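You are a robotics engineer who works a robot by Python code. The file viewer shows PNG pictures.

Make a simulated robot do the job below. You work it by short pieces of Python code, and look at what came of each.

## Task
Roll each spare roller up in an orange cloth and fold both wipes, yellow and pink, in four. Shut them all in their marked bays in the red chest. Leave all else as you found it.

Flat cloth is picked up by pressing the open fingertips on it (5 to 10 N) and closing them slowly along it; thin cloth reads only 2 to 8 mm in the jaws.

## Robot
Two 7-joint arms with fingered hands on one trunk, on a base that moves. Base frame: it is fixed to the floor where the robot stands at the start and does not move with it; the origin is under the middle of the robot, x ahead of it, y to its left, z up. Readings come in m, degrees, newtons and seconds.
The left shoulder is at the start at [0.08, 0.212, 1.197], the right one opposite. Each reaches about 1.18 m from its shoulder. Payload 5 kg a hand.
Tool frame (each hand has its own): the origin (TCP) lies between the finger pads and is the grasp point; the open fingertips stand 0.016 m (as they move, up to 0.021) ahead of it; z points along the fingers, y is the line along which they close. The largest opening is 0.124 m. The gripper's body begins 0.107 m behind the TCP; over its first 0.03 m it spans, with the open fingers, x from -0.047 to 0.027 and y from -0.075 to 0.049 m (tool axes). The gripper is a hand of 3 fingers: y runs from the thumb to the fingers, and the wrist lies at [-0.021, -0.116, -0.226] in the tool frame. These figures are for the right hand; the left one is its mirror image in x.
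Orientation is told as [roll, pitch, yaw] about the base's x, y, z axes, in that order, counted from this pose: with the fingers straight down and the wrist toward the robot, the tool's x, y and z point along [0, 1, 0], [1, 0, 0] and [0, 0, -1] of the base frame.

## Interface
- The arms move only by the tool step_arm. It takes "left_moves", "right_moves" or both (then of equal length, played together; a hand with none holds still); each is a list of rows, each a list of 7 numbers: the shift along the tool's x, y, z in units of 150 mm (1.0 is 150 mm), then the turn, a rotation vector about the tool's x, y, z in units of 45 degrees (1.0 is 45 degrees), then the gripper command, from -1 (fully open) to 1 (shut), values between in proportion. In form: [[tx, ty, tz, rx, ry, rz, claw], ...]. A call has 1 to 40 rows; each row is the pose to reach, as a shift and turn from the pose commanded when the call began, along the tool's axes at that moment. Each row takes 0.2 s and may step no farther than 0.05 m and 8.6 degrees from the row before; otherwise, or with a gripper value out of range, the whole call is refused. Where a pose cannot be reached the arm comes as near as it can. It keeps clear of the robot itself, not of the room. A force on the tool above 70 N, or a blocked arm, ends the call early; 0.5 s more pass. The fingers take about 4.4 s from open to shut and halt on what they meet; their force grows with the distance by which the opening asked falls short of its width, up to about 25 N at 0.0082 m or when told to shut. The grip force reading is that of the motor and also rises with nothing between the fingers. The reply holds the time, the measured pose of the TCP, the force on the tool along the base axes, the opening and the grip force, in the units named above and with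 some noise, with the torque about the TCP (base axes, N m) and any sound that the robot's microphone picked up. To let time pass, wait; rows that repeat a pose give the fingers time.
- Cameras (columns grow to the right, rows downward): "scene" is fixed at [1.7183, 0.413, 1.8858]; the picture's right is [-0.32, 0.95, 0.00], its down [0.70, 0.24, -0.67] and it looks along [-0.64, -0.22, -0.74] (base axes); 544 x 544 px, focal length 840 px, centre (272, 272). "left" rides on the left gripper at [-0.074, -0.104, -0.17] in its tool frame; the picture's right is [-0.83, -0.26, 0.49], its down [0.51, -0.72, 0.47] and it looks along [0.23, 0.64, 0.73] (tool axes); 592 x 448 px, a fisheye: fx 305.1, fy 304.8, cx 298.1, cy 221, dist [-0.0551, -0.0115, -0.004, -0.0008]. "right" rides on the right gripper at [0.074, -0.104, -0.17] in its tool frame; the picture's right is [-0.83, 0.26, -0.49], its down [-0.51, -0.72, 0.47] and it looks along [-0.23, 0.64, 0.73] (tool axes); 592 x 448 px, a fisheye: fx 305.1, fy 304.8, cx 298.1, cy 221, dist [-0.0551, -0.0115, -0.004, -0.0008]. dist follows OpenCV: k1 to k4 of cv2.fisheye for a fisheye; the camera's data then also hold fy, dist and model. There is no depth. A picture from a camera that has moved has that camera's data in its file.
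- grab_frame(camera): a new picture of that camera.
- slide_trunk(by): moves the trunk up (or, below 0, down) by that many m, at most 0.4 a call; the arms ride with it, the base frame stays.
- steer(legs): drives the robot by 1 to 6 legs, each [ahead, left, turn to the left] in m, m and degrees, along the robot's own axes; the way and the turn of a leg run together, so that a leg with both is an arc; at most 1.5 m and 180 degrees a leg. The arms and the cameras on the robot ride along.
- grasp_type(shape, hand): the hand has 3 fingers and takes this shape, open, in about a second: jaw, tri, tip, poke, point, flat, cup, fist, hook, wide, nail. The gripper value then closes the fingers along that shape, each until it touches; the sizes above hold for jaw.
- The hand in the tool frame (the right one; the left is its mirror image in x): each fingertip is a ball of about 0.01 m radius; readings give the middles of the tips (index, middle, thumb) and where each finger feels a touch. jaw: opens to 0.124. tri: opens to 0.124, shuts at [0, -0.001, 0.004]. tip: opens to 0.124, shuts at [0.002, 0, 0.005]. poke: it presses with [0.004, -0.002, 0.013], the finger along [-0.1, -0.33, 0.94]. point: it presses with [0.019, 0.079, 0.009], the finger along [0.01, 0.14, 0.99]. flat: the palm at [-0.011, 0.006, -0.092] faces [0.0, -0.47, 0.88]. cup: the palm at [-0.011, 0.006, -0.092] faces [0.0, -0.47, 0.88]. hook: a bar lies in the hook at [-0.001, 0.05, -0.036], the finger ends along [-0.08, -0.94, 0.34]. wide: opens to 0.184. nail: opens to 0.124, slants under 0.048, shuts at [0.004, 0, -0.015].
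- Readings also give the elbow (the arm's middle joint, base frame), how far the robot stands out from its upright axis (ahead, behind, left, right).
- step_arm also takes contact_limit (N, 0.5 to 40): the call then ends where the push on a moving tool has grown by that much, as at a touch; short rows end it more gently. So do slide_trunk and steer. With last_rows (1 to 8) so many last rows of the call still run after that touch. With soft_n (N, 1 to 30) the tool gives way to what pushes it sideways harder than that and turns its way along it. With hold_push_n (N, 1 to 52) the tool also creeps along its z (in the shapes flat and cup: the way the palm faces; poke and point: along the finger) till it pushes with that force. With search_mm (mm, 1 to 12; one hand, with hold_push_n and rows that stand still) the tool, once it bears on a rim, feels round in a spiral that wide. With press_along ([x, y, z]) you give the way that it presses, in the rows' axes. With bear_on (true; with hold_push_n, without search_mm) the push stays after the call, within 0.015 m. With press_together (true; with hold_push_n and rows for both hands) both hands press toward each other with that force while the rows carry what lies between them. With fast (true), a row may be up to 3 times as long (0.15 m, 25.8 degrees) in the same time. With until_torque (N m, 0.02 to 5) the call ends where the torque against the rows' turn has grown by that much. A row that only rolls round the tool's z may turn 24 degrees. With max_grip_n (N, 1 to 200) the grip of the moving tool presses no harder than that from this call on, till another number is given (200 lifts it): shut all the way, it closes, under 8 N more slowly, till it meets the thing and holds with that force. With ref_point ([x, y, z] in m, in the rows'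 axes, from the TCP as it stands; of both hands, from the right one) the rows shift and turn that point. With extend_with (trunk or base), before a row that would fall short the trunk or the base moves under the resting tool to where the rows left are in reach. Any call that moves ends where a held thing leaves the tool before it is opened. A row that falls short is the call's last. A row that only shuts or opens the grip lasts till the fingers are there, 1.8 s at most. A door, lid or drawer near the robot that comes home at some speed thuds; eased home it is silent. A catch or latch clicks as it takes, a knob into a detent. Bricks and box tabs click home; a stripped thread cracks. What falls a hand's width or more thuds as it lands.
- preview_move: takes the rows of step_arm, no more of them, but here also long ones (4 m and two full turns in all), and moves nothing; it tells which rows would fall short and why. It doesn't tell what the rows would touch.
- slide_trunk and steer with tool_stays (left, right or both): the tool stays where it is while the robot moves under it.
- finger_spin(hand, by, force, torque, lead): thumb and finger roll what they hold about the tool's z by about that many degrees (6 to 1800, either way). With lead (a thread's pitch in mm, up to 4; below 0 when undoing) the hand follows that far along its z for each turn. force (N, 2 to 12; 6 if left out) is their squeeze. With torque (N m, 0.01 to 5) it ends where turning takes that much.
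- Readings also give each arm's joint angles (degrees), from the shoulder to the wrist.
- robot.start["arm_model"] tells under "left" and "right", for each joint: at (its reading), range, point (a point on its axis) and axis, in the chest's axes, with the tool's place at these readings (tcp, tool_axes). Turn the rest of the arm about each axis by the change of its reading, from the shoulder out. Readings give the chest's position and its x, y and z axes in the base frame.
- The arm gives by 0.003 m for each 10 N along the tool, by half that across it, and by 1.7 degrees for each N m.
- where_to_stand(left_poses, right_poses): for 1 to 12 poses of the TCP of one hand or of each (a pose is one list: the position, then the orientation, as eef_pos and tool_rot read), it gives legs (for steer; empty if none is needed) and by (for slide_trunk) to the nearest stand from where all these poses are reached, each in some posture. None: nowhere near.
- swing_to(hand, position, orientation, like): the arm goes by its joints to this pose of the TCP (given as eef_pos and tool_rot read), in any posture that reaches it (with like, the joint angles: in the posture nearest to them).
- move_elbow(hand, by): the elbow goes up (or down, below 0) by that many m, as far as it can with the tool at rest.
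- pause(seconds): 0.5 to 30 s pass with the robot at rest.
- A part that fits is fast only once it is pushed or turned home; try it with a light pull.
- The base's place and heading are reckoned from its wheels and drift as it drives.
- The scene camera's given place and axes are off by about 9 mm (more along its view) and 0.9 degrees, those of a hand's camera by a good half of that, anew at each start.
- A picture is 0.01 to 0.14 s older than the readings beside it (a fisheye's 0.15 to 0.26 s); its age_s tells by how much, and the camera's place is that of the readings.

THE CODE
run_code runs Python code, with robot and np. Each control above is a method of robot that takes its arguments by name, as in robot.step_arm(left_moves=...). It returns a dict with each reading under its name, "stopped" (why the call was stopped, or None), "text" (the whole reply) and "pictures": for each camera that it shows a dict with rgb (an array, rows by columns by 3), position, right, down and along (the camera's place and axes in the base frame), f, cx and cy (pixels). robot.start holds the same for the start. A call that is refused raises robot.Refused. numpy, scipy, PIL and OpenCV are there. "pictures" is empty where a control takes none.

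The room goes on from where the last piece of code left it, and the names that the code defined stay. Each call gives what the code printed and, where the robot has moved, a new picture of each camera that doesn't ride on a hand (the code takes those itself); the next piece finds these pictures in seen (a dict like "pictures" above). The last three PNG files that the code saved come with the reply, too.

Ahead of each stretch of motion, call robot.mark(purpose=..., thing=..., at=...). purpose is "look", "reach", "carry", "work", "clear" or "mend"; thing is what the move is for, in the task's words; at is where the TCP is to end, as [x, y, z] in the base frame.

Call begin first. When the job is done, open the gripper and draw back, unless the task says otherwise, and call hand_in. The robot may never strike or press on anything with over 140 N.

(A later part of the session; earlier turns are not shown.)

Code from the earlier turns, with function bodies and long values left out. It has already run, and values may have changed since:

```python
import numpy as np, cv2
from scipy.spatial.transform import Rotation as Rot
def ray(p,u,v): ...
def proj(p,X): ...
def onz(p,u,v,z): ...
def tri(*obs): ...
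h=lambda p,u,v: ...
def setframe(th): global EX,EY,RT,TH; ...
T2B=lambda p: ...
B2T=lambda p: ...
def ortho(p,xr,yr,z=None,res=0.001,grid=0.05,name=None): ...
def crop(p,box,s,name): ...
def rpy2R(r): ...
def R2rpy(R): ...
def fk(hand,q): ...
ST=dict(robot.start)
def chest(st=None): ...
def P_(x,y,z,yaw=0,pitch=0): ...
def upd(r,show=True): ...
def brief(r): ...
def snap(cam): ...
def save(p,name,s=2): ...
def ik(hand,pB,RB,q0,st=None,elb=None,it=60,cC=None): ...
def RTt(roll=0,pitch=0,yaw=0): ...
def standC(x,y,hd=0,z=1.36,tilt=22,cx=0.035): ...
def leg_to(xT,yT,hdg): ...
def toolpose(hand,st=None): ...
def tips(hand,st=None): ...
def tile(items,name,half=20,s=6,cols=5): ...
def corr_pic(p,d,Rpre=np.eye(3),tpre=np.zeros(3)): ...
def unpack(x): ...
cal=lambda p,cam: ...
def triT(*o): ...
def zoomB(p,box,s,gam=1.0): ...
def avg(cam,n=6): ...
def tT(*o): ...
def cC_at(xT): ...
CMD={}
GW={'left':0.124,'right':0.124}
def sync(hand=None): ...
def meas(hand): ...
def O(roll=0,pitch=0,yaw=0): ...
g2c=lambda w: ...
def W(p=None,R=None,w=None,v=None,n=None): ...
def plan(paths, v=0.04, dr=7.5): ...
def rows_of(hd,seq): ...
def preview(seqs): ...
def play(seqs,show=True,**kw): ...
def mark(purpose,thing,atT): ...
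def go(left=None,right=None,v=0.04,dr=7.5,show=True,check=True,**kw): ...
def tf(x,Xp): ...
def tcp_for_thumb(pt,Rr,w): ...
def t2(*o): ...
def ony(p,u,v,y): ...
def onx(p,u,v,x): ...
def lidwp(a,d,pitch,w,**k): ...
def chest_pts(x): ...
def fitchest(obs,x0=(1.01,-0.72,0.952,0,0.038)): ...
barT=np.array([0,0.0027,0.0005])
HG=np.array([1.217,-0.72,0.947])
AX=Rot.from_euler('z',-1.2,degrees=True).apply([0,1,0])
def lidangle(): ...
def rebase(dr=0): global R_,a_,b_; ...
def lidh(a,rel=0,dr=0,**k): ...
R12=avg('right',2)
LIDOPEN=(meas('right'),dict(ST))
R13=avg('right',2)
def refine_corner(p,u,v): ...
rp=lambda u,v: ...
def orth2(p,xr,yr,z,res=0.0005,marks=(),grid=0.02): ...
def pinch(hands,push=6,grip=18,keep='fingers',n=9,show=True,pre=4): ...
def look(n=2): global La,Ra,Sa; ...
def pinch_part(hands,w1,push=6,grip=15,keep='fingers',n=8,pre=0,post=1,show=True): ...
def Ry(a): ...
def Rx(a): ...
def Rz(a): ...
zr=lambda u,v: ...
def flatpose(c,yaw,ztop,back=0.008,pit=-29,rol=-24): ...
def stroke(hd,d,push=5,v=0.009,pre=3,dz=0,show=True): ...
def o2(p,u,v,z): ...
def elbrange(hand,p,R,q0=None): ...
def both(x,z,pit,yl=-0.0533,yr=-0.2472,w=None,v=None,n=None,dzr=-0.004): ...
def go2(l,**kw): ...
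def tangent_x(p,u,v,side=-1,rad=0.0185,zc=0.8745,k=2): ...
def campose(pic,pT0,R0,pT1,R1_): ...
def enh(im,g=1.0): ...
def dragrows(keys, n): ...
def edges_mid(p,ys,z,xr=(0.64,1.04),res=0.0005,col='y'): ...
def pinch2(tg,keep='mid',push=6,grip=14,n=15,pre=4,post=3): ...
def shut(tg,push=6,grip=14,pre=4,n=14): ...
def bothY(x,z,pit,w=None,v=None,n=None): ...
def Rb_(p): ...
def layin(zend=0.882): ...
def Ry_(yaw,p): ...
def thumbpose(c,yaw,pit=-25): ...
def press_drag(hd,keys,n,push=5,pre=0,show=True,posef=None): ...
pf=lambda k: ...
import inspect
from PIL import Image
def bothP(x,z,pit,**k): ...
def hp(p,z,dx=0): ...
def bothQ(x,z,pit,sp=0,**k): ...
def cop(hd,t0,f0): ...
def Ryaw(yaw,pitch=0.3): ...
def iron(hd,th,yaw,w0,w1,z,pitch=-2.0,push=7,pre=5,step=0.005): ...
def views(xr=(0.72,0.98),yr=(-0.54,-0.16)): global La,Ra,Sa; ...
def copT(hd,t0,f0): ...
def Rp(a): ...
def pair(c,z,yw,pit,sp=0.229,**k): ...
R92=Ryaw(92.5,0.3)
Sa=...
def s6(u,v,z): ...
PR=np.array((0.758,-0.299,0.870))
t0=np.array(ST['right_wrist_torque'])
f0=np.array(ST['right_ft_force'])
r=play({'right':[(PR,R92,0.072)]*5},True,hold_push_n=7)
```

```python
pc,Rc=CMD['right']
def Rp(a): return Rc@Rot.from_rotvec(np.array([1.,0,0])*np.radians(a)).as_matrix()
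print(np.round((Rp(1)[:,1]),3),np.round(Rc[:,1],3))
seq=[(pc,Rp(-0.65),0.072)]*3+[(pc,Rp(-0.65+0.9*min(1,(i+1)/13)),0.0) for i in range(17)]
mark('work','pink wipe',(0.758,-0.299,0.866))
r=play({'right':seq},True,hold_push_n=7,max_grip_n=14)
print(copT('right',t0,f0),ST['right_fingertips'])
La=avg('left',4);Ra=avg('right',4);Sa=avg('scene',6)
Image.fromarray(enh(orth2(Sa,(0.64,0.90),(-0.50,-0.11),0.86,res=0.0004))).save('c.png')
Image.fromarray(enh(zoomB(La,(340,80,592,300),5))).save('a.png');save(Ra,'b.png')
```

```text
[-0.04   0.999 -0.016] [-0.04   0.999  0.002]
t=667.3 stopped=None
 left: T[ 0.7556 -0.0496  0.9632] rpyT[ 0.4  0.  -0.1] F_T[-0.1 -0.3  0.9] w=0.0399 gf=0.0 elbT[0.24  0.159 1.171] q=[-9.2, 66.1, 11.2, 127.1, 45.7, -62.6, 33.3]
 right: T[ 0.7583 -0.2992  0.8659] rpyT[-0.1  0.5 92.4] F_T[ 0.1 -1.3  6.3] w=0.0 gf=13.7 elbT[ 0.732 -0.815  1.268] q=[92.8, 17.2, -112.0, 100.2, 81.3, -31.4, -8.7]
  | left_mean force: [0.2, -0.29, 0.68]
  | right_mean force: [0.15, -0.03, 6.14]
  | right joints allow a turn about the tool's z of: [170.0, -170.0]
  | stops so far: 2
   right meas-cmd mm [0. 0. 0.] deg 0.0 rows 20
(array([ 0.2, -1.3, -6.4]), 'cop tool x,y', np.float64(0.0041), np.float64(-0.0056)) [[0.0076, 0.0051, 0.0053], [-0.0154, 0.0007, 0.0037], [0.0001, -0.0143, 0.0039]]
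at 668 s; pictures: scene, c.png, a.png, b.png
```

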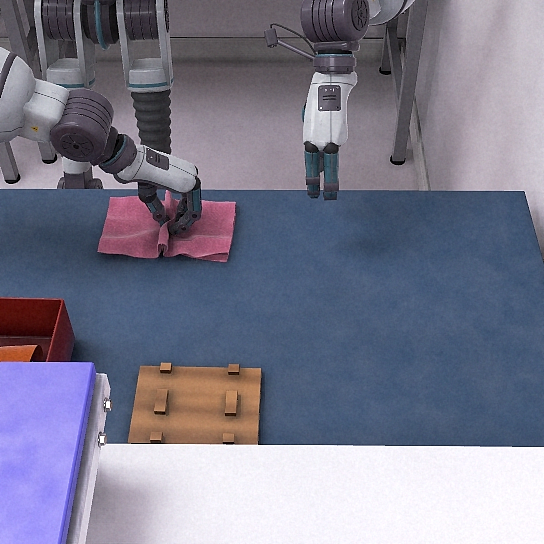

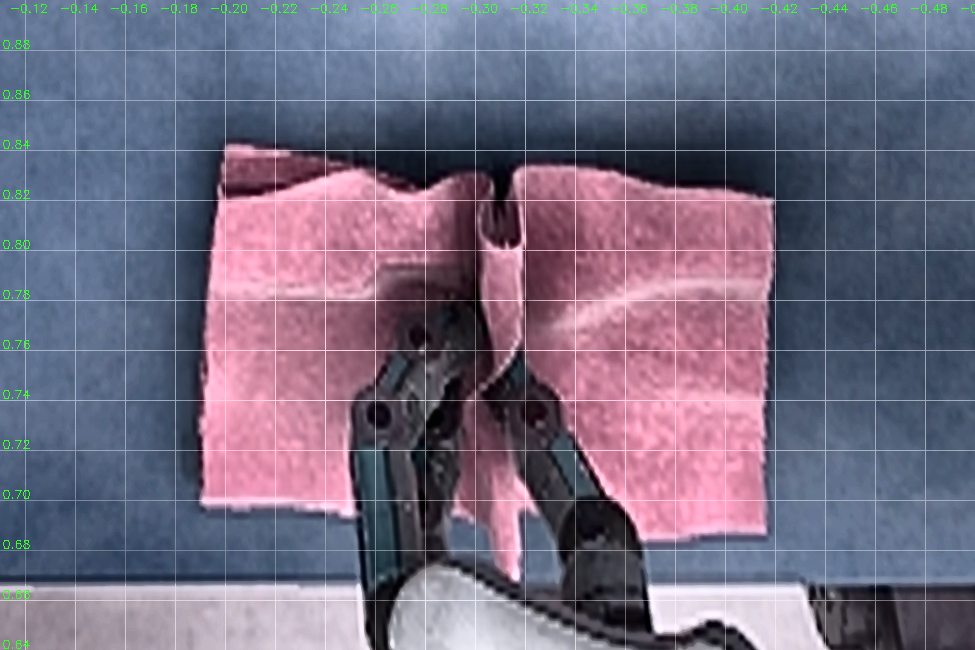

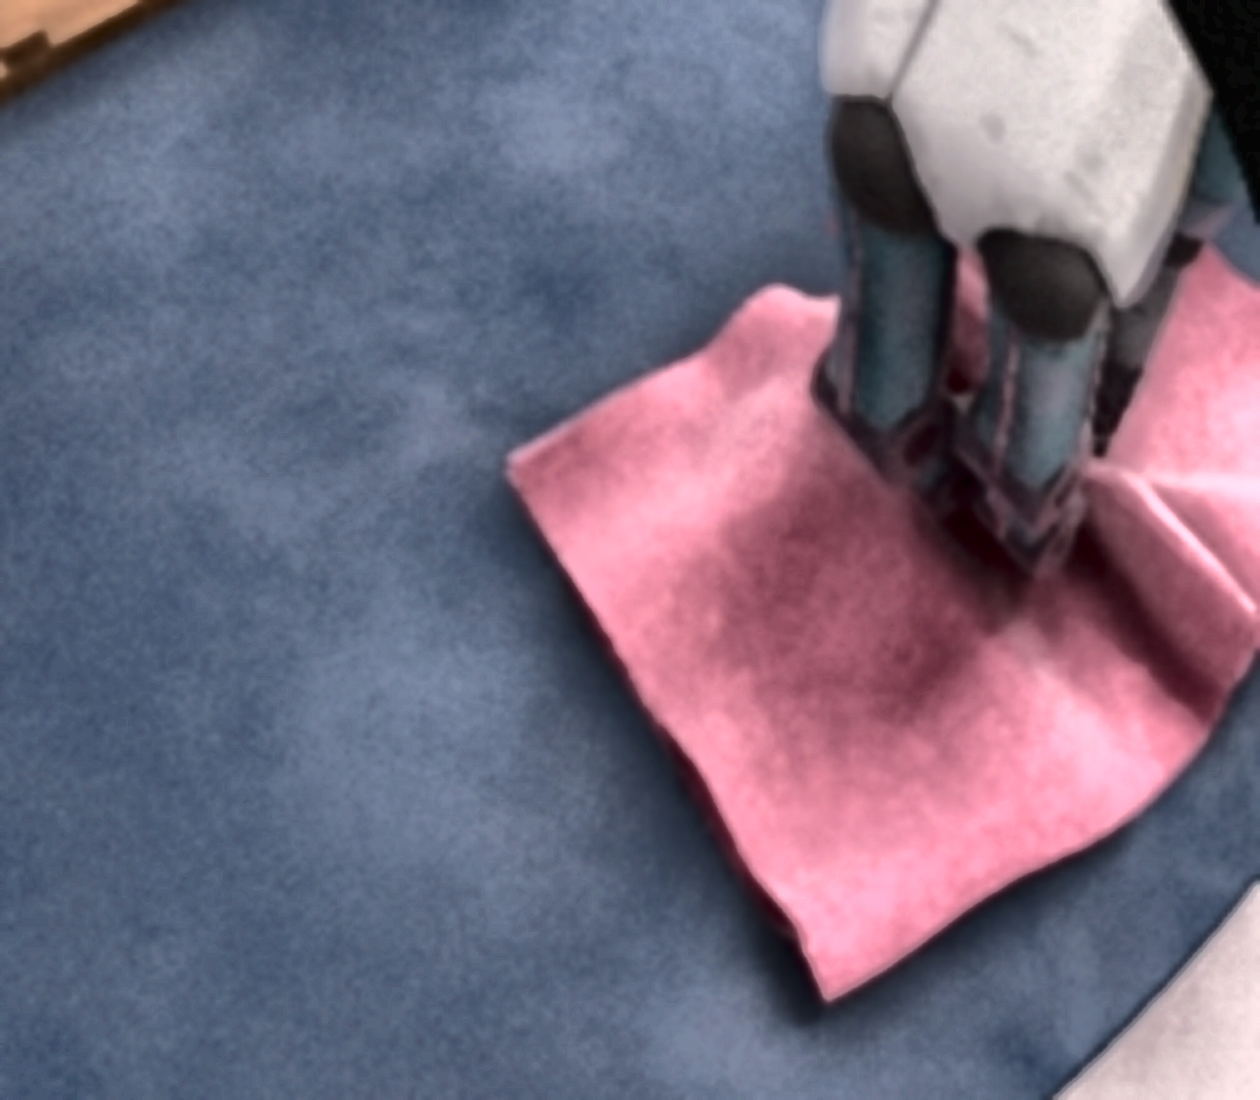

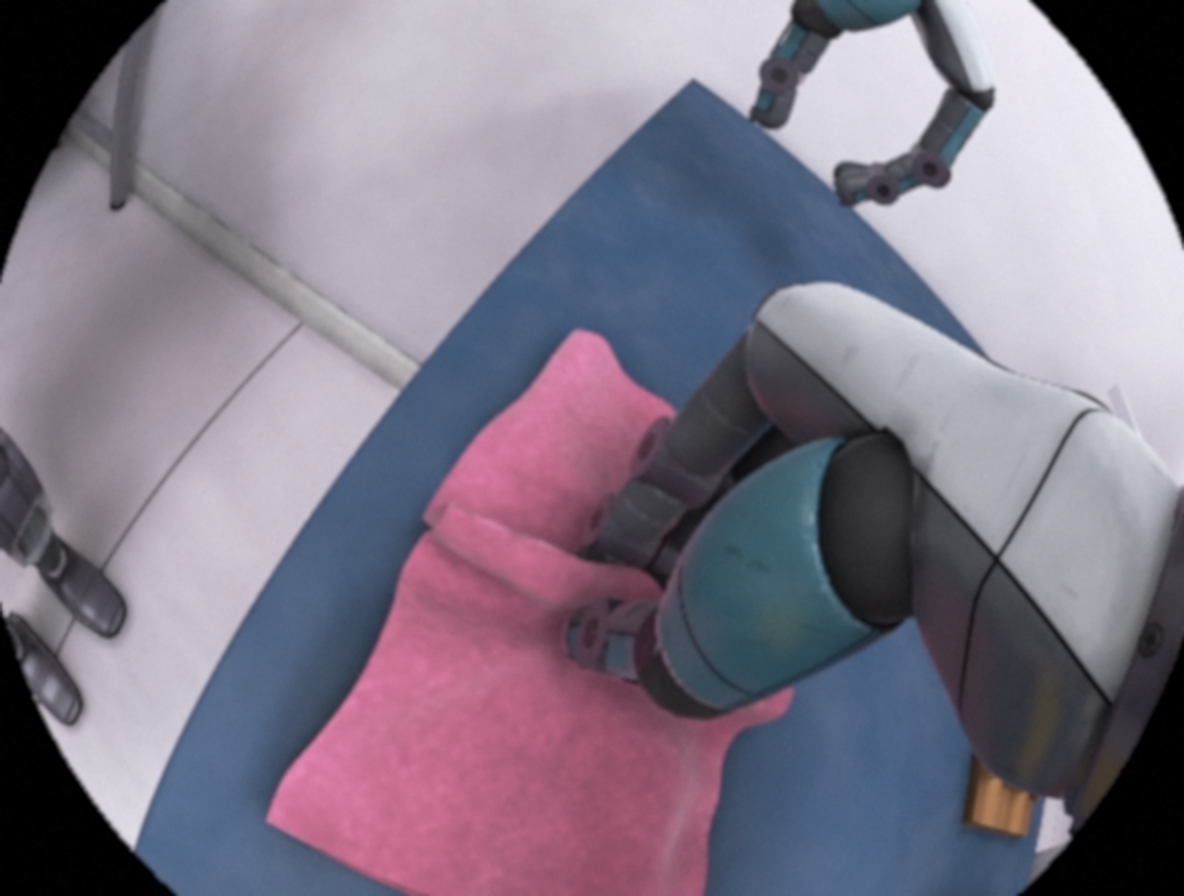

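```python
sync('right')
pr,Rr_=CMD['right']
mark('work','pink wipe',(0.775,-0.32,1.04))
r=go(right=[W(pr+[0,0,0.012],None,v=0.006),W(pr+[0.003,0,0.08],Ryaw(90,0),v=0.016),W((0.775,-0.315,1.04),Ryaw(80,0),v=0.018)],max_grip_n=14)
La=avg('left',4);Ra=avg('right',4);Sa=avg('scene',6)
Image.fromarray(enh(zoomB(Sa,(90,130,230,260),8))).save('c.png')
save(La,'a.png');save(Ra,'b.png')
```

```text
t=670.5 stopped=None
 left: T[ 0.7558 -0.049   0.9624] rpyT[ 0.3  0.1 -0.1] F_T[ 0.  -0.2  0.8] w=0.0399 gf=0.0 elbT[0.24  0.159 1.17 ] q=[-9.2, 66.1, 11.3, 127.1, 45.7, -62.6, 33.3]
 right: T[ 0.7756 -0.3151  1.0366] rpyT[-0.1  0.  80.1] F_T[ 0.2  0.  -0.6] w=0.0 gf=13.5 elbT[ 0.728 -0.86   1.369] q=[104.7, 23.0, -104.8, 111.2, 79.5, -39.8, 12.3]
  | right joints allow a turn about the tool's z of: [150.0, -180.0]
  | stops so far: 2
   right meas-cmd mm [ 0.6 -0.1 -3.4] deg 0.1 rows 12
at 673 s; pictures: scene, c.png, a.png, b.png
```

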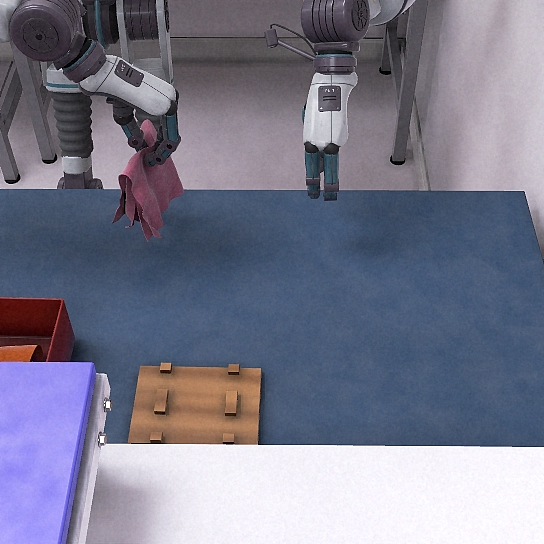

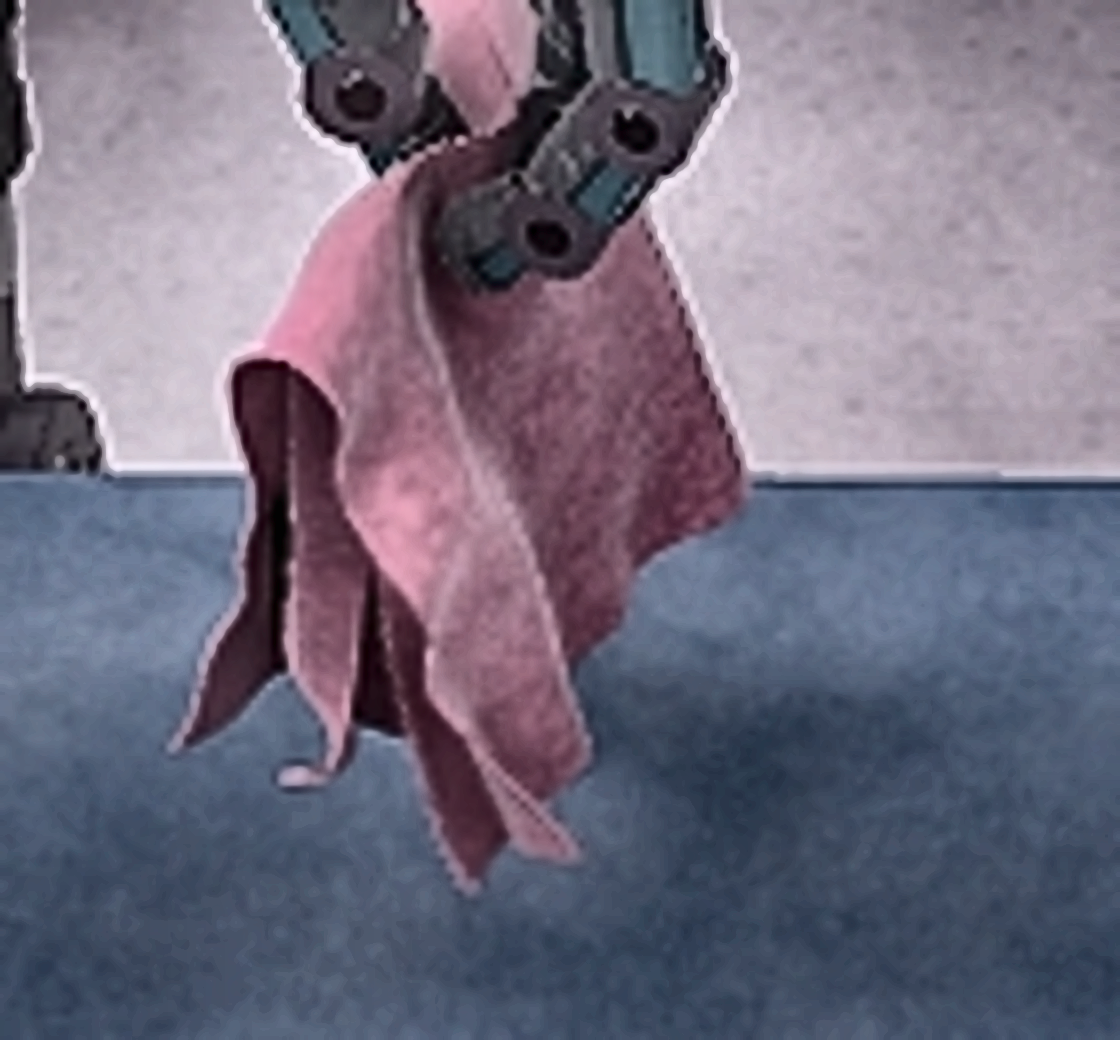

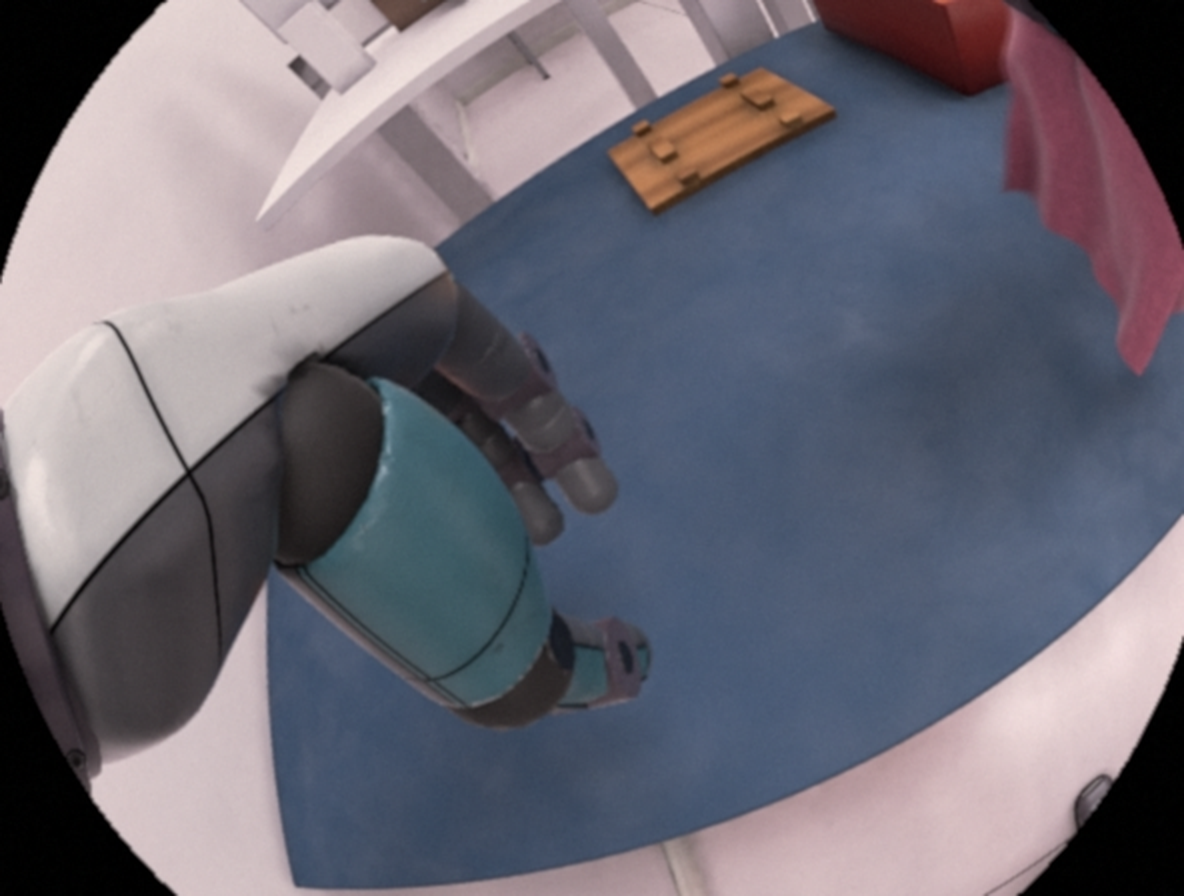

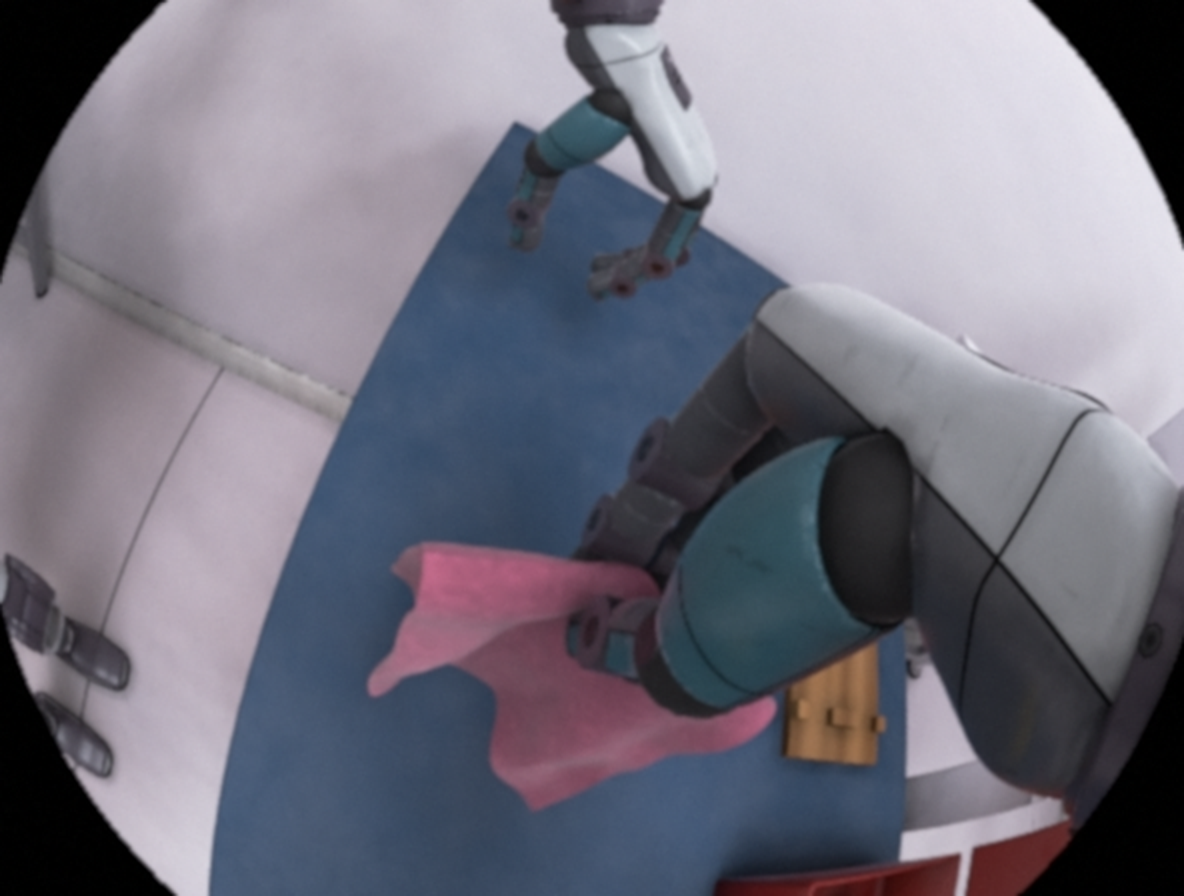

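```python
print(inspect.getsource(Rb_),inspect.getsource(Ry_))
path=[W((0.815,-0.53,1.085),Ryaw(45,0),v=0.035),W((0.885,-0.82,1.085),Ryaw(6,0),v=0.035),W((0.918,-0.907,1.068),Rb_(0),v=0.018)]
full=path+layin()+[W((1.119,-0.907,0.906),Rb_(14)),W((1.127,-0.907,0.892),Rb_(15)),W((1.141,-0.907,0.899),Ry_(9,-10)),W((1.154,-0.907,0.912),Ry_(9,-24)),W((1.10,-0.907,1.0),Ry_(9,0))]
for w_ in full: pass
s=plan({'right':[dict(w_,v=0.049) for w_ in full]},0.049,8);print(len(s['right']),preview(s))
mark('carry','pink wipe',(1.127,-0.907,0.892))
r=go(right=path,max_grip_n=14)
Ra=avg('right',3);Ra=avg('right',5);save(Ra,'b.png')
```

```text
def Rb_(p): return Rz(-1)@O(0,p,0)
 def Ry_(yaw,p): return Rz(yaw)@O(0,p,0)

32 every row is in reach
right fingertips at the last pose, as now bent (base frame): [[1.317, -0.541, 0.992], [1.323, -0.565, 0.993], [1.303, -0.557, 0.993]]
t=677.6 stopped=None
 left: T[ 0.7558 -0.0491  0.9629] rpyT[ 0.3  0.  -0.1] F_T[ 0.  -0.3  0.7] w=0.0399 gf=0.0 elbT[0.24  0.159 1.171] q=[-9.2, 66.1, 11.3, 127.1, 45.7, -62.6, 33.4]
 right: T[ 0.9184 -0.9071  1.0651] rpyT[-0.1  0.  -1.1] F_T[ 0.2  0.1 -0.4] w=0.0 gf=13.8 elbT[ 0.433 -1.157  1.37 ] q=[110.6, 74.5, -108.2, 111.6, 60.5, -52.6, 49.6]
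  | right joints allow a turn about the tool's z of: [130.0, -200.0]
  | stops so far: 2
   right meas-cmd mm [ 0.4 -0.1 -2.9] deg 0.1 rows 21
at 679 s; pictures: scene, b.png
```

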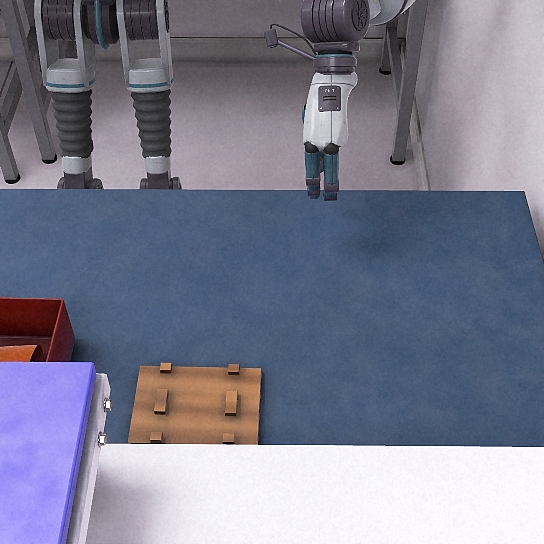

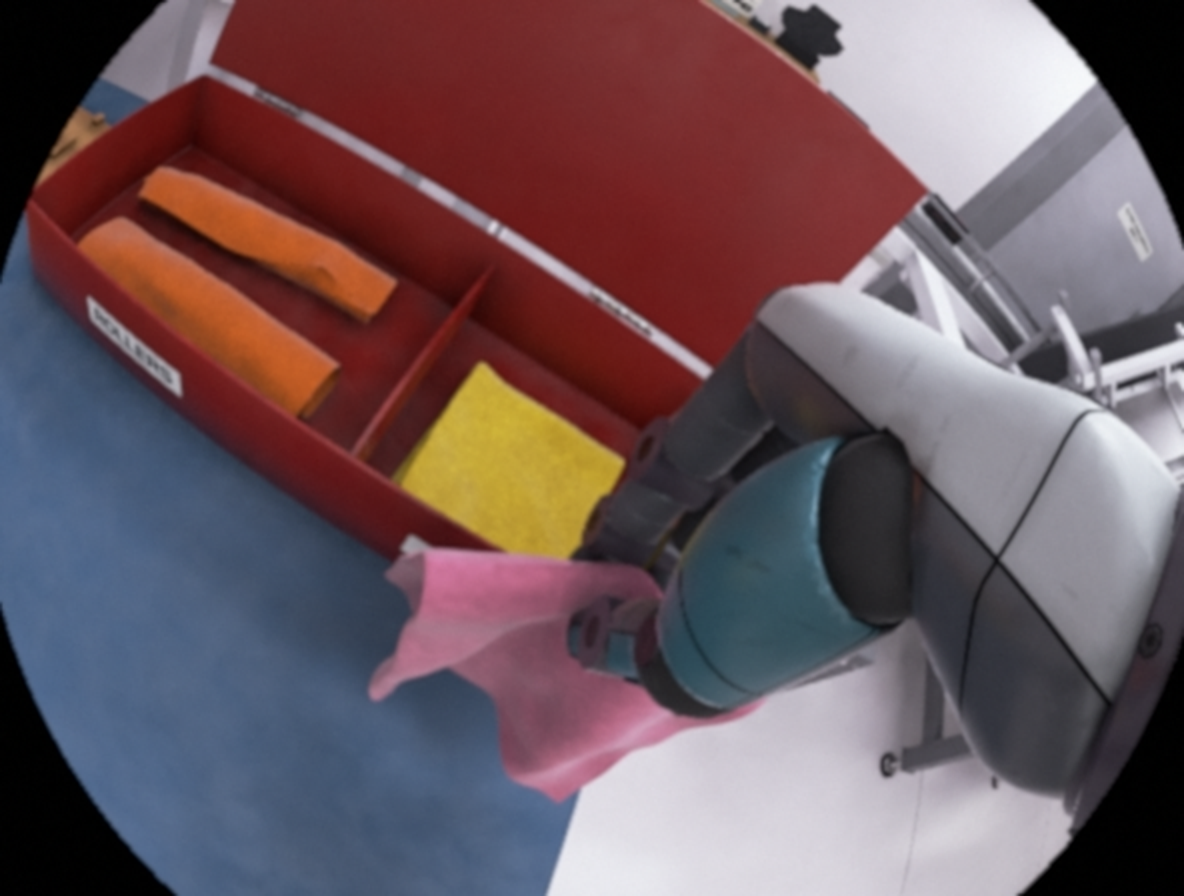

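```python
r=go(right=layin()+[W((1.119,-0.907,0.907),Rb_(14),v=0.009)],max_grip_n=14)
if r and not r['stopped']:
    r=go(right=[W((1.127,-0.907,0.891),Rb_(15),v=0.005)],max_grip_n=14,contact_limit=3)
Ra=avg('right',3);Ra=avg('right',5);save(Ra,'b.png')
```

```text
t=684.2 stopped=None
 left: T[ 0.756  -0.0491  0.9628] rpyT[ 0.3  0.1 -0.1] F_T[ 0.4 -0.2  0.6] w=0.0399 gf=0.1 elbT[0.24  0.159 1.171] q=[-9.2, 66.1, 11.1, 127.0, 45.7, -62.5, 33.3]
 right: T[ 1.1191 -0.9071  0.9044] rpyT[-0.2 13.9 -1.1] F_T[0.6 0.5 0. ] w=0.0 gf=14.2 elbT[ 0.65  -0.996  1.302] q=[95.2, 41.4, -106.7, 56.7, 89.1, -47.4, 20.0]
  | right joints allow a turn about the tool's z of: [90.0, -50.0]
  | stops so far: 2
   right meas-cmd mm [ 0.1 -0.1 -2.6] deg 0.2 rows 21
t=685.7 stopped=None
 left: T[ 0.756  -0.0491  0.9627] rpyT[ 0.3  0.1 -0.1] F_T[ 0.1 -0.7  0.7] w=0.0399 gf=0.0 elbT[0.24  0.159 1.171] q=[-9.2, 66.1, 11.1, 127.0, 45.7, -62.5, 33.3]
 right: T[ 1.1273 -0.9075  0.8885] rpyT[-0.1 15.  -1. ] F_T[0.5 0.5 0.2] w=0.0 gf=13.7 elbT[ 0.66  -0.979  1.288] q=[93.2, 38.9, -105.3, 51.6, 91.1, -48.1, 16.5]
  | right joints allow a turn about the tool's z of: [80.0, -40.0]
  | stops so far: 2
   right meas-cmd mm [ 0.3 -0.5 -2.5] deg 0.1 rows 4
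at 686 s; pictures: scene, b.png
```

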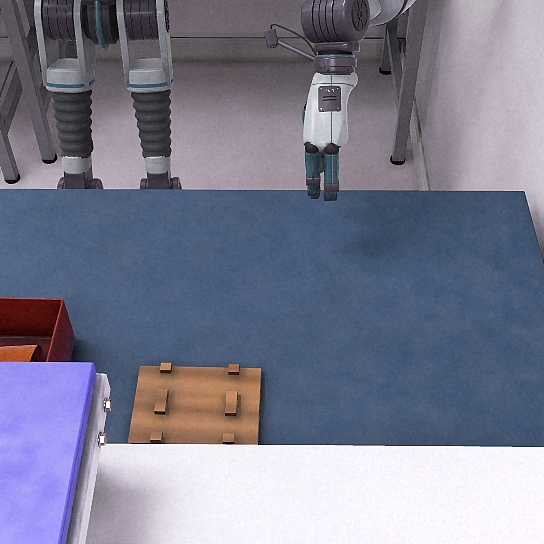

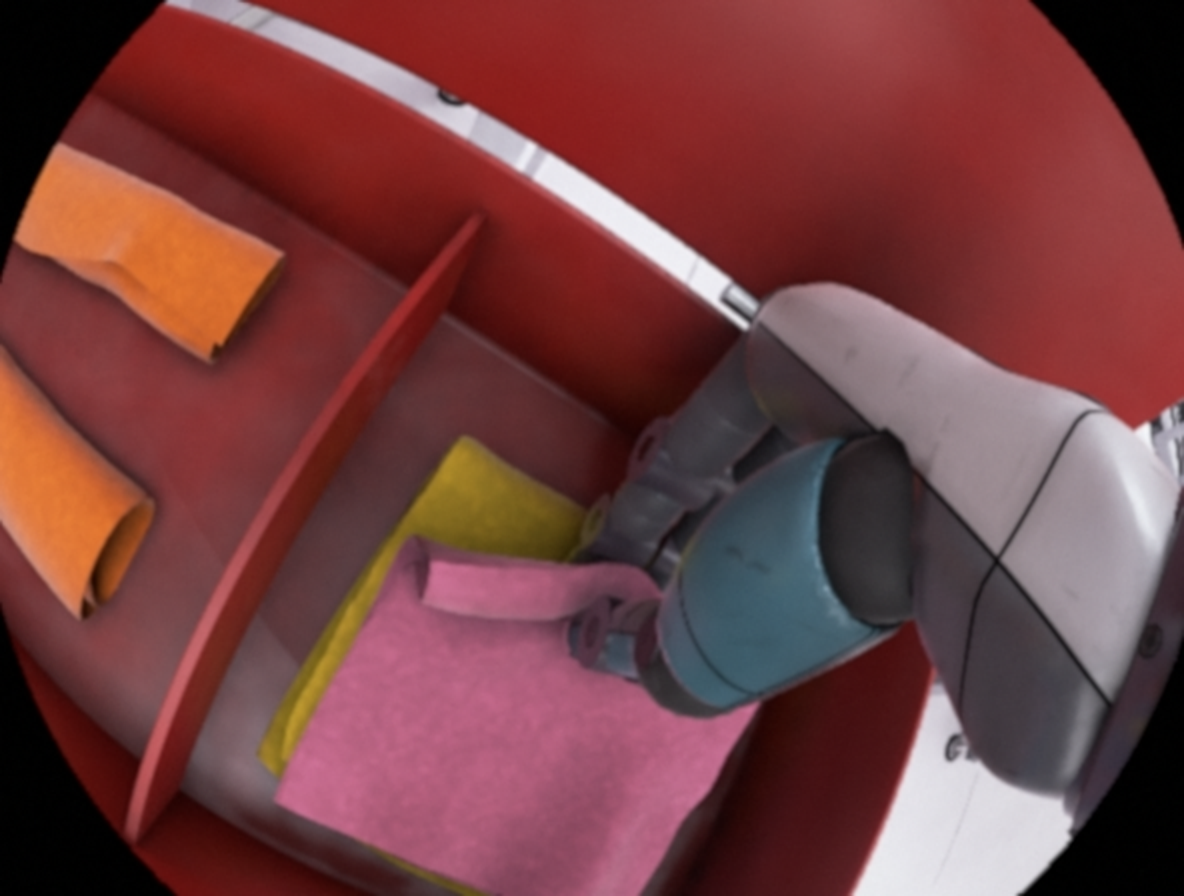

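```python
GW['right']=0.004
mark('clear','pink wipe',(1.10,-0.907,1.0))
y=-0.907
r=go(right=[W((1.127,y,0.891),Ry_(6,8),w=0.018,n=5),W((1.141,y,0.898),Ry_(9,-10),w=0.022),W((1.154,y,0.910),Ry_(9,-24),w=0.024),W((1.152,y,0.947),Ry_(9,-20),w=0.03,v=0.015),W((1.10,y,1.0),Ry_(4,0),w=0.03,v=0.025)])
Ra=avg('right',2);Ra=avg('right',6);save(Ra,'b.png')
Image.fromarray(enh(orth2(Ra,(0.95,1.23),(-1.03,-0.78),0.866,res=0.0003))).save('c.png')
```

```text
t=689.4 stopped=None
 left: T[ 0.7563 -0.0491  0.9623] rpyT[ 0.3  0.1 -0.1] F_T[ 0.3 -0.4  0.7] w=0.0399 gf=0.2 elbT[0.24  0.159 1.17 ] q=[-9.2, 66.1, 11.3, 127.1, 45.7, -62.6, 33.4]
 right: T[ 1.1007 -0.9074  0.9971] rpyT[ 0.1 -0.1  4.1] F_T[ 0.4  0.1 -0.5] w=0.0297 gf=0.1 elbT[ 0.582 -1.072  1.348] q=[102.4, 53.9, -107.2, 77.9, 75.6, -39.1, 29.9]
  | right joints allow a turn about the tool's z of: [140.0, -90.0]
  | stops so far: 2
   right meas-cmd mm [ 0.7 -0.4 -2.9] deg 0.2 rows 15
at 689 s; pictures: scene, b.png, c.png
```

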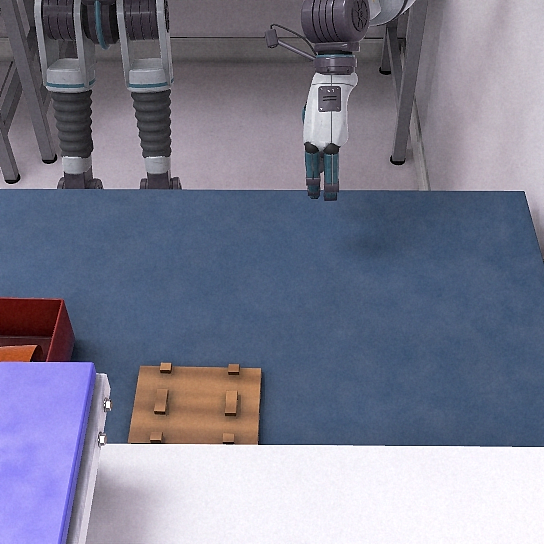

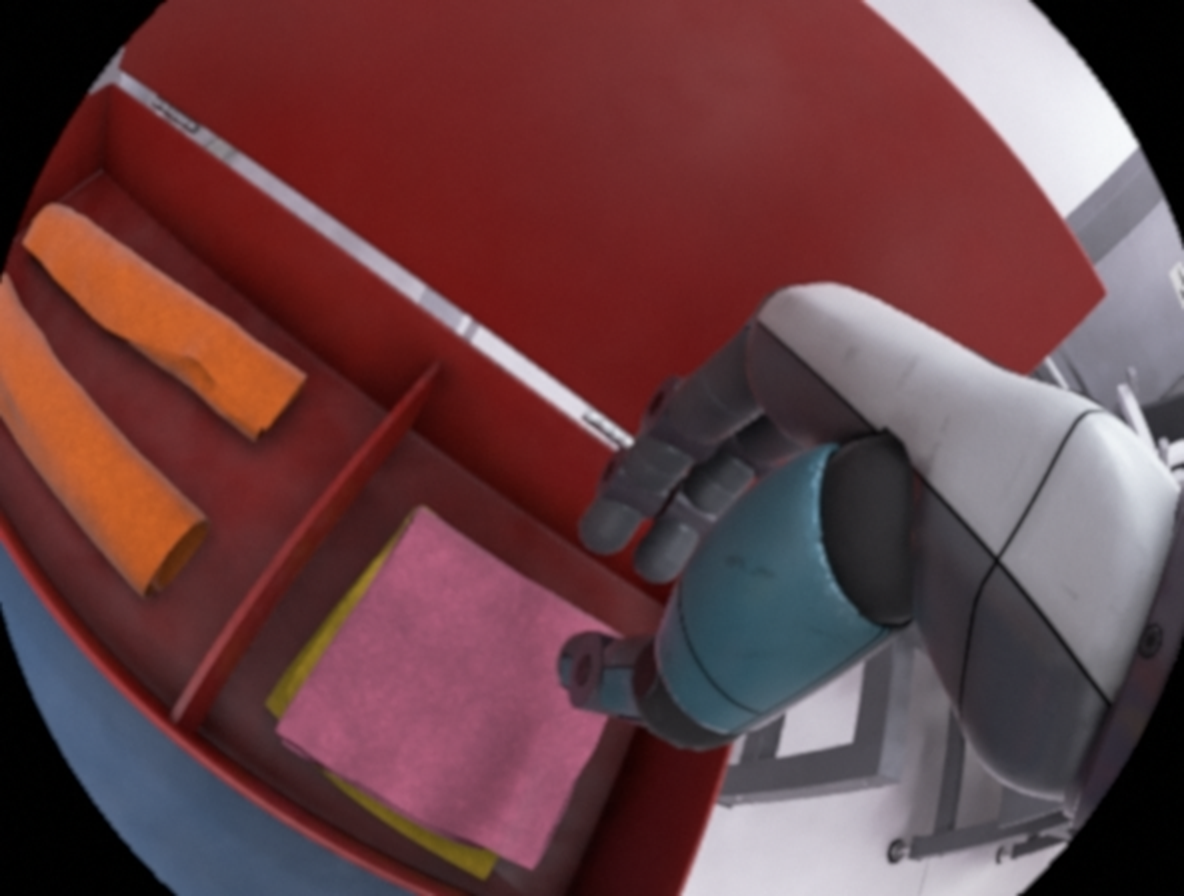

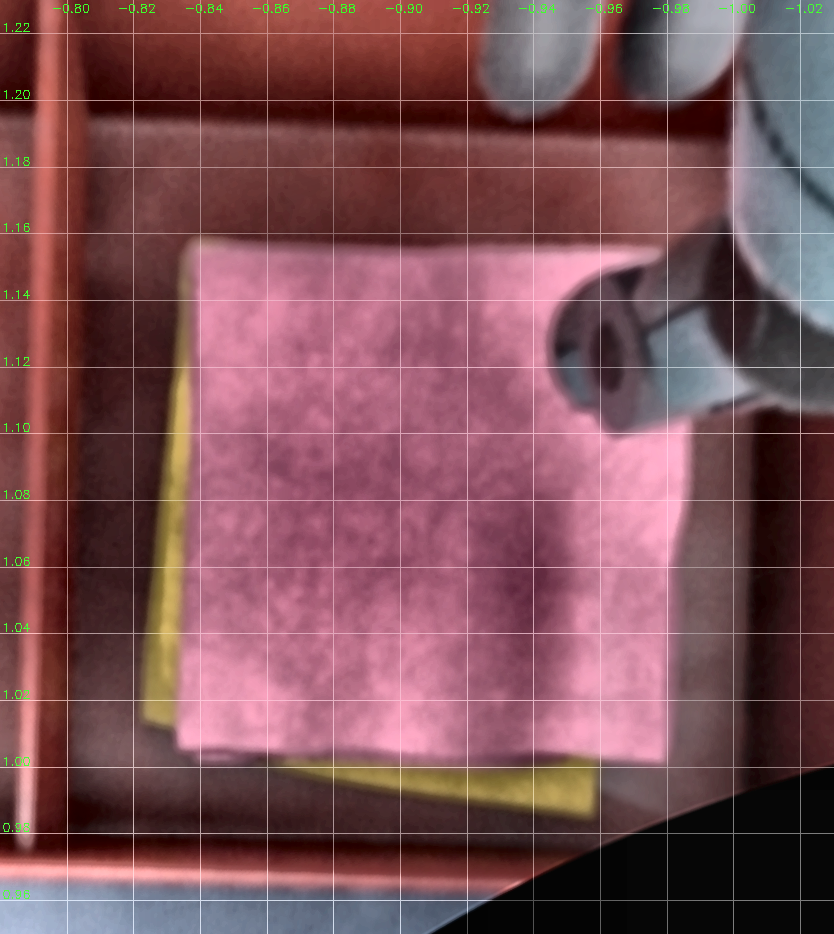

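```python
print(LIDOPEN)
print(HG,AX,barT)
Rg=O(-0.2,19.6,-0.7);Pg=np.array((1.2894,-0.7311,1.1413))
pre=Pg-0.075*Rg[:,2];print(pre)
def poseB(p,Rr):
    Rb=RT@Rr;e=Rot.from_matrix(Rb@O(0,0,0).T).as_euler('xyz',degrees=True)
    return [float(a) for a in T2B(np.array(p))]+[float(a) for a in e]
poses=[poseB(pre+[0,0,0.02],Rg),poseB(Pg,Rg),poseB((1.211,-0.7285,1.154),O(0,-3,-1)),poseB((1.148,-0.7255,1.143),O(0,-16,-1)),poseB((1.0115,-0.72,0.988),O(0,-50,-1))]
print(poses[1],ST['right_tool_rot'],poseB(*meas('right')))
print(robot.where_to_stand(right_poses=poses)['text'])
s=plan({'right':[W((1.10,-0.82,1.2),O(0,8,0)),W((1.2,-0.735,1.245),Rg),W(pre+[0,0,0.02],Rg),W(Pg,Rg)]},0.049,8);print(preview(s))
Image.fromarray(np.hstack([zoomB(R12,(0,0,592,448),1.2),zoomB(R13,(0,0,592,448),1.2)])).save('a.png')
```

```text
que': [0.05, 0.05, 0.03], 'left_grip_width': 0.1236, 'left_gripper_force': 0.0, 'left_shape': 'jaw', 'left_fingertips': [[-0.0088, 0.0706, 0.0039], [0.0161, 0.0709, 0.0045], [0.0001, -0.0716, 0.0026]], 'left_joint angles': [37.4, 34.3, 14.1, 124.1, 39.1, -113.1, 9.0], 'left_elbow': [0.552, 0.2899, 1.022], 'right_eef_pos': [1.4457, -0.3272, 1.1413], 'right_tool_rot': [-0.2, 19.6, 16.1], 'right_ft_force': [-2.5, -1.6, -3.1], 'right_wrist_torque': [-0.12, 0.07, 0.02], 'right_grip_width': 0.0084, 'right_gripper_force': 14.2, 'right_shape': 'jaw', 'right_fingertips': [[0.008, 0.0151, 0.0042], [-0.0151, 0.0144, 0.0038], [0.0009, -0.0108, 0.003]], 'right_joint angles': [93.1, 33.2, -62.6, 50.5, 65.2, -85.4, 13.5], 'right_elbow': [1.0269, -0.544, 1.3111], 'trunk travel left (down, up)': [-0.542, 0.022], 'robot x, y, heading': [0.4778, -0.2404, 16.8], 'stands out': [0.99, 0.26, 0.57, 0.53], 'chest position': [0.4814, -0.2411, 1.3631], 'chest axes': [[0.9374, 0.2806, -0.2061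], [-0.2867, 0.958, 0.0004], [0.1975, 0.0588, 0.9785]], 'pictures': {'scene': {'position': array([1.7183, 0.413 , 1.8858]), 'right': array([-0.3216,  0.9469,  0.    ]), 'down': array([ 0.7009,  0.2381, -0.6724]), 'along': array([-0.6366, -0.2163, -0.7402]), 'f': 839.8, 'cx': 272.0, 'cy': 272.0, 'age_s': 0.116, 'rgb': array([[[ 88,  84,  90],
        [ 85,  82,  90],
        [ 88,  85,  93],
        ...,
        [100,  93, 107],
        [ 61,  53,  64],
        [103,  93, 106]],

       [[ 93,  90,  96],
        [ 88,  86,  92],
        [ 91,  87,  95],
        ...,
        [101,  93, 107],
        [ 34,  26,  38],
        [100,  88, 104]],

       [[ 90,  84,  92],
        [ 91,  85,  91],
        [ 90,  83,  91],
        ...,
        [ 62,  57,  68],
        [ 37,  29,  43],
        [ 98,  89, 103]],

       ...,

       [[170, 164, 255],
        [171, 162, 253],
        [175, 164, 255],
        ...,
        [255, 253, 255],
        [255, 254, 255],
        [255, 253, 255]],

       [[167, 161, 250],
        [169, 159, 251],
        [168, 160, 252],
        ...,
        [255, 253, 255],
        [255, 248, 255],
        [252, 247, 255]],

       [[168, 160, 246],
        [169, 158, 246],
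        [164, 156, 246],
        ...,
        [252, 249, 254],
        [251, 246, 251],
        [249, 245, 251]]], shape=(544, 544, 3), dtype=uint8)}, 'right': {'position': array([ 0.6326, -0.2395,  1.1764]), 'right': array([ 0.2547, -0.8312,  0.4942]), 'down': array([-0.7247, -0.5024, -0.4716]), 'along': array([ 0.6403, -0.2381, -0.7303]), 'f': 305.1, 'cx': 298.1, 'cy': 221.0, 'fy': 304.8, 'dist': array([-0.0551, -0.0115, -0.004 , -0.0008]), 'model': 'fisheye', 'age_s': 0.18, 'rgb': array([[[0, 0, 0],
        [0, 0, 0],
        [1, 1, 0],
        ...,
        [0, 0, 0],
        [0, 1, 2],
        [0, 0, 0]],

       [[3, 3, 3],
        [0, 0, 0],
        [0, 1, 0],
        ...,
        [0, 0, 0],
        [0, 0, 0],
        [1, 0, 0]],

       [[2, 3, 0],
        [0, 0, 0],
        [0, 2, 0],
        ...,
        [0, 0, 0],
        [2, 0, 2],
        [2, 1, 2]],

       ...,

       [[1, 2, 1],
        [1, 1, 0],
        [0, 1, 0],
        ...,
        [1, 1, 3],
        [0, 0, 0],
        [0, 0, 0]],

       [[4, 4, 3],
        [3, 1, 1],
        [0, 0, 0],
        ...,
        [2, 1, 2],
        [0, 0, 0],
        [0, 0, 0]],

       [[2, 2, 2],
        [0, 0, 0],
        [0, 0, 0],
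        ...,
        [2, 2, 2],
        [0, 0, 0],
        [0, 0, 0]]], shape=(448, 592, 3), dtype=uint8)}, 'left': {'position': array([0.6139, 0.3498, 1.1819]), 'right': array([-0.2572, -0.8297, -0.4955]), 'down': array([-0.7203,  0.5065, -0.4739]), 'along': array([ 0.6442,  0.235 , -0.7279]), 'f': 305.1, 'cx': 298.1, 'cy': 221.0, 'fy': 304.8, 'dist': array([-0.0551, -0.0115, -0.004 , -0.0008]), 'model': 'fisheye', 'age_s': 0.239, 'rgb': array([[[2, 2, 1],
        [4, 2, 2],
        [3, 0, 2],
        ...,
        [0, 0, 0],
        [1, 0, 2],
        [4, 3, 4]],

       [[1, 1, 1],
        [0, 0, 0],
        [0, 0, 0],
        ...,
        [0, 1, 1],
        [1, 1, 1],
        [2, 3, 1]],

       [[0, 1, 1],
        [0, 0, 1],
        [1, 0, 2],
        ...,
        [3, 0, 1],
        [3, 3, 2],
        [1, 1, 0]],

       ...,

       [[1, 2, 2],
        [0, 0, 0],
        [0, 0, 0],
        ...,
        [0, 0, 0],
        [0, 0, 0],
        [0, 0, 0]],

       [[0, 4, 4],
        [0, 0, 0],
        [0, 0, 0],
        ...,
        [0, 0, 0],
        [0, 0, 0],
        [0, 1, 0]],

       [[0, 3, 0],
        [0, 3, 1],
        [2, 3, 4],
        ...,
        [1, 2, 2],
        [0, 0, 0],
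        [1, 0, 1]]], shape=(448, 592, 3), dtype=uint8)}}, 'arm_model': {'left': {'at': [66.45, 22.5, 13.95, 112.32, 24.3, -114.72, -3.78], 'range': [[-66.0, 170.0], [-23.0, 147.0], [-147.0, 147.0], [2.0, 144.0], [-164.0, 164.0], [-115.0, 115.0], [-172.0, 172.0]], 'point': [[0.02, 0.1279, 0.0], [0.02, 0.2117, 0.0], [0.1415, 0.2666, -0.053], [0.4361, 0.4028, -0.1433], [0.4625, 0.4271, -0.002], [0.4502, 0.4454, 0.2975], [0.501, 0.4455, 0.2765]], 'axis': [[0.0, -1.0, 0.0], [0.3995, 0.0, 0.9167], [-0.8469, -0.3827, 0.3691], [0.4368, -0.8966, 0.0727], [0.0411, -0.0608, -0.9973], [0.0283, -0.9977, 0.062], [-0.9245, -0.0026, 0.3813]], 'slides': [False, False, False, False, False, False, False], 'tcp': [0.6647, 0.4246, 0.1623], 'tool_axes': [[-0.0032, 1.0, -0.0011], [0.8609, 0.0034, 0.5088], [0.5088, 0.0007, -0.8609]]}, 'right': {'at': [84.13, 58.19, -39.67, 115.16, -126.04, 87.12, -137.98], 'range': [[-66.0, 170.0], [-23.0, 147.0], [-147.0, 147.0], [2.0, 144.0], [-164.0, 164.0], [-115.0, 115.0], [-172.0, 172.0]], 'point': [[0.02, -0.128, 0.0], [0.02, -0.2117, 0.0], [0.0952, -0.3337, -0.0077], [0.293, -0.6062, -0.0003], [0.3671, -0.5346, 0.1029], [0.4682, -0.3347, 0.3028], [0.519, -0.3351, 0.2817]], 'axis': [[0.0, -1.0, 0.0], [-0.1022, 0.0, -0.9948], [0.5243, -0.8498, -0.0539], [-0.5855, -0.4057, 0.7019], [0.3368, 0.6658, 0.6658], [-0.2519, 0.745, -0.6177], [0.9231, -0.0068, -0.3846]], 'slides': [False, False, False, False, False, False, False], 'tcp': [0.6823, -0.3149, 0.1669], 'tool_axes': [[0.0075, 1.0, 0.0003], [0.8627, -0.0067, 0.5057], [0.5057, -0.0035, -0.8627]]}}, 'the left forearm leant on something, up to 22 N': '', 'stops so far': 1, "right joints allow a turn about the tool's z of": [80.0, -40.0], 'right_touch': [[0.0085, 0.0076, 0.002], [-0.0156, 0.0084, 0.0008], [0.0004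, -0.0033, 0.0003]], 'stopped in row 9 (right hand)': "the force on the tool changed by as much as was asked; the commanded pose now lies on the row's line, as far along as the tool got", 'left_mean force': [0.07, -0.19, 0.11], 'right_mean force': [1.39, -6.68, -9.5], 'stopped in row 2 (right hand)': "the force on the tool changed by as much as was asked; the commanded pose now lies on the row's line, as far along as the tool got", 'stopped in row 6 (right hand)': "the force on the tool changed by as much as was asked; the commanded pose now lies on the row's line, as far along as the tool got", 'stopped in row 5 (right hand)': "the force on the tool changed by as much as was asked; the commanded pose now lies on the row's line, as far along as the tool got"})
[ 1.217 -0.72   0.947] [0.0209 0.9998 0.    ] [0.     0.0027 0.0005]
[ 1.3146 -0.7311  1.212 ]
[1.4456789068639508, -0.32721868566549256, 1.1413, -0.2000000000000003, 19.600000000000016, 16.099999999999998] [0.1, -0.1, 20.9] [1.3159999999999998, -0.5505, 0.9971, 0.10000000000000014, -0.09999999999999377, 20.89999999999999]
legs: [[0.3, 0.0, 0.0]]
by: 0.0
right hand would fall short: row 12, 13, 14, 15, 16, 17 (row 12: the arm is stretched; short by 0.033 m and 0.0 degrees; no clear posture reaches the last pose from here; it does with the base 0.1 m ahead and 0.0 to the left and the trunk moved by -0.15; with extend_with the robot looks for a place from which the rows are in reach)
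right fingertips at the last pose, as now bent (base frame): [[1.465, -0.314, 1.125], [1.471, -0.337, 1.125], [1.422, -0.334, 1.143]]
at 689 s; pictures: scene, a.png
```

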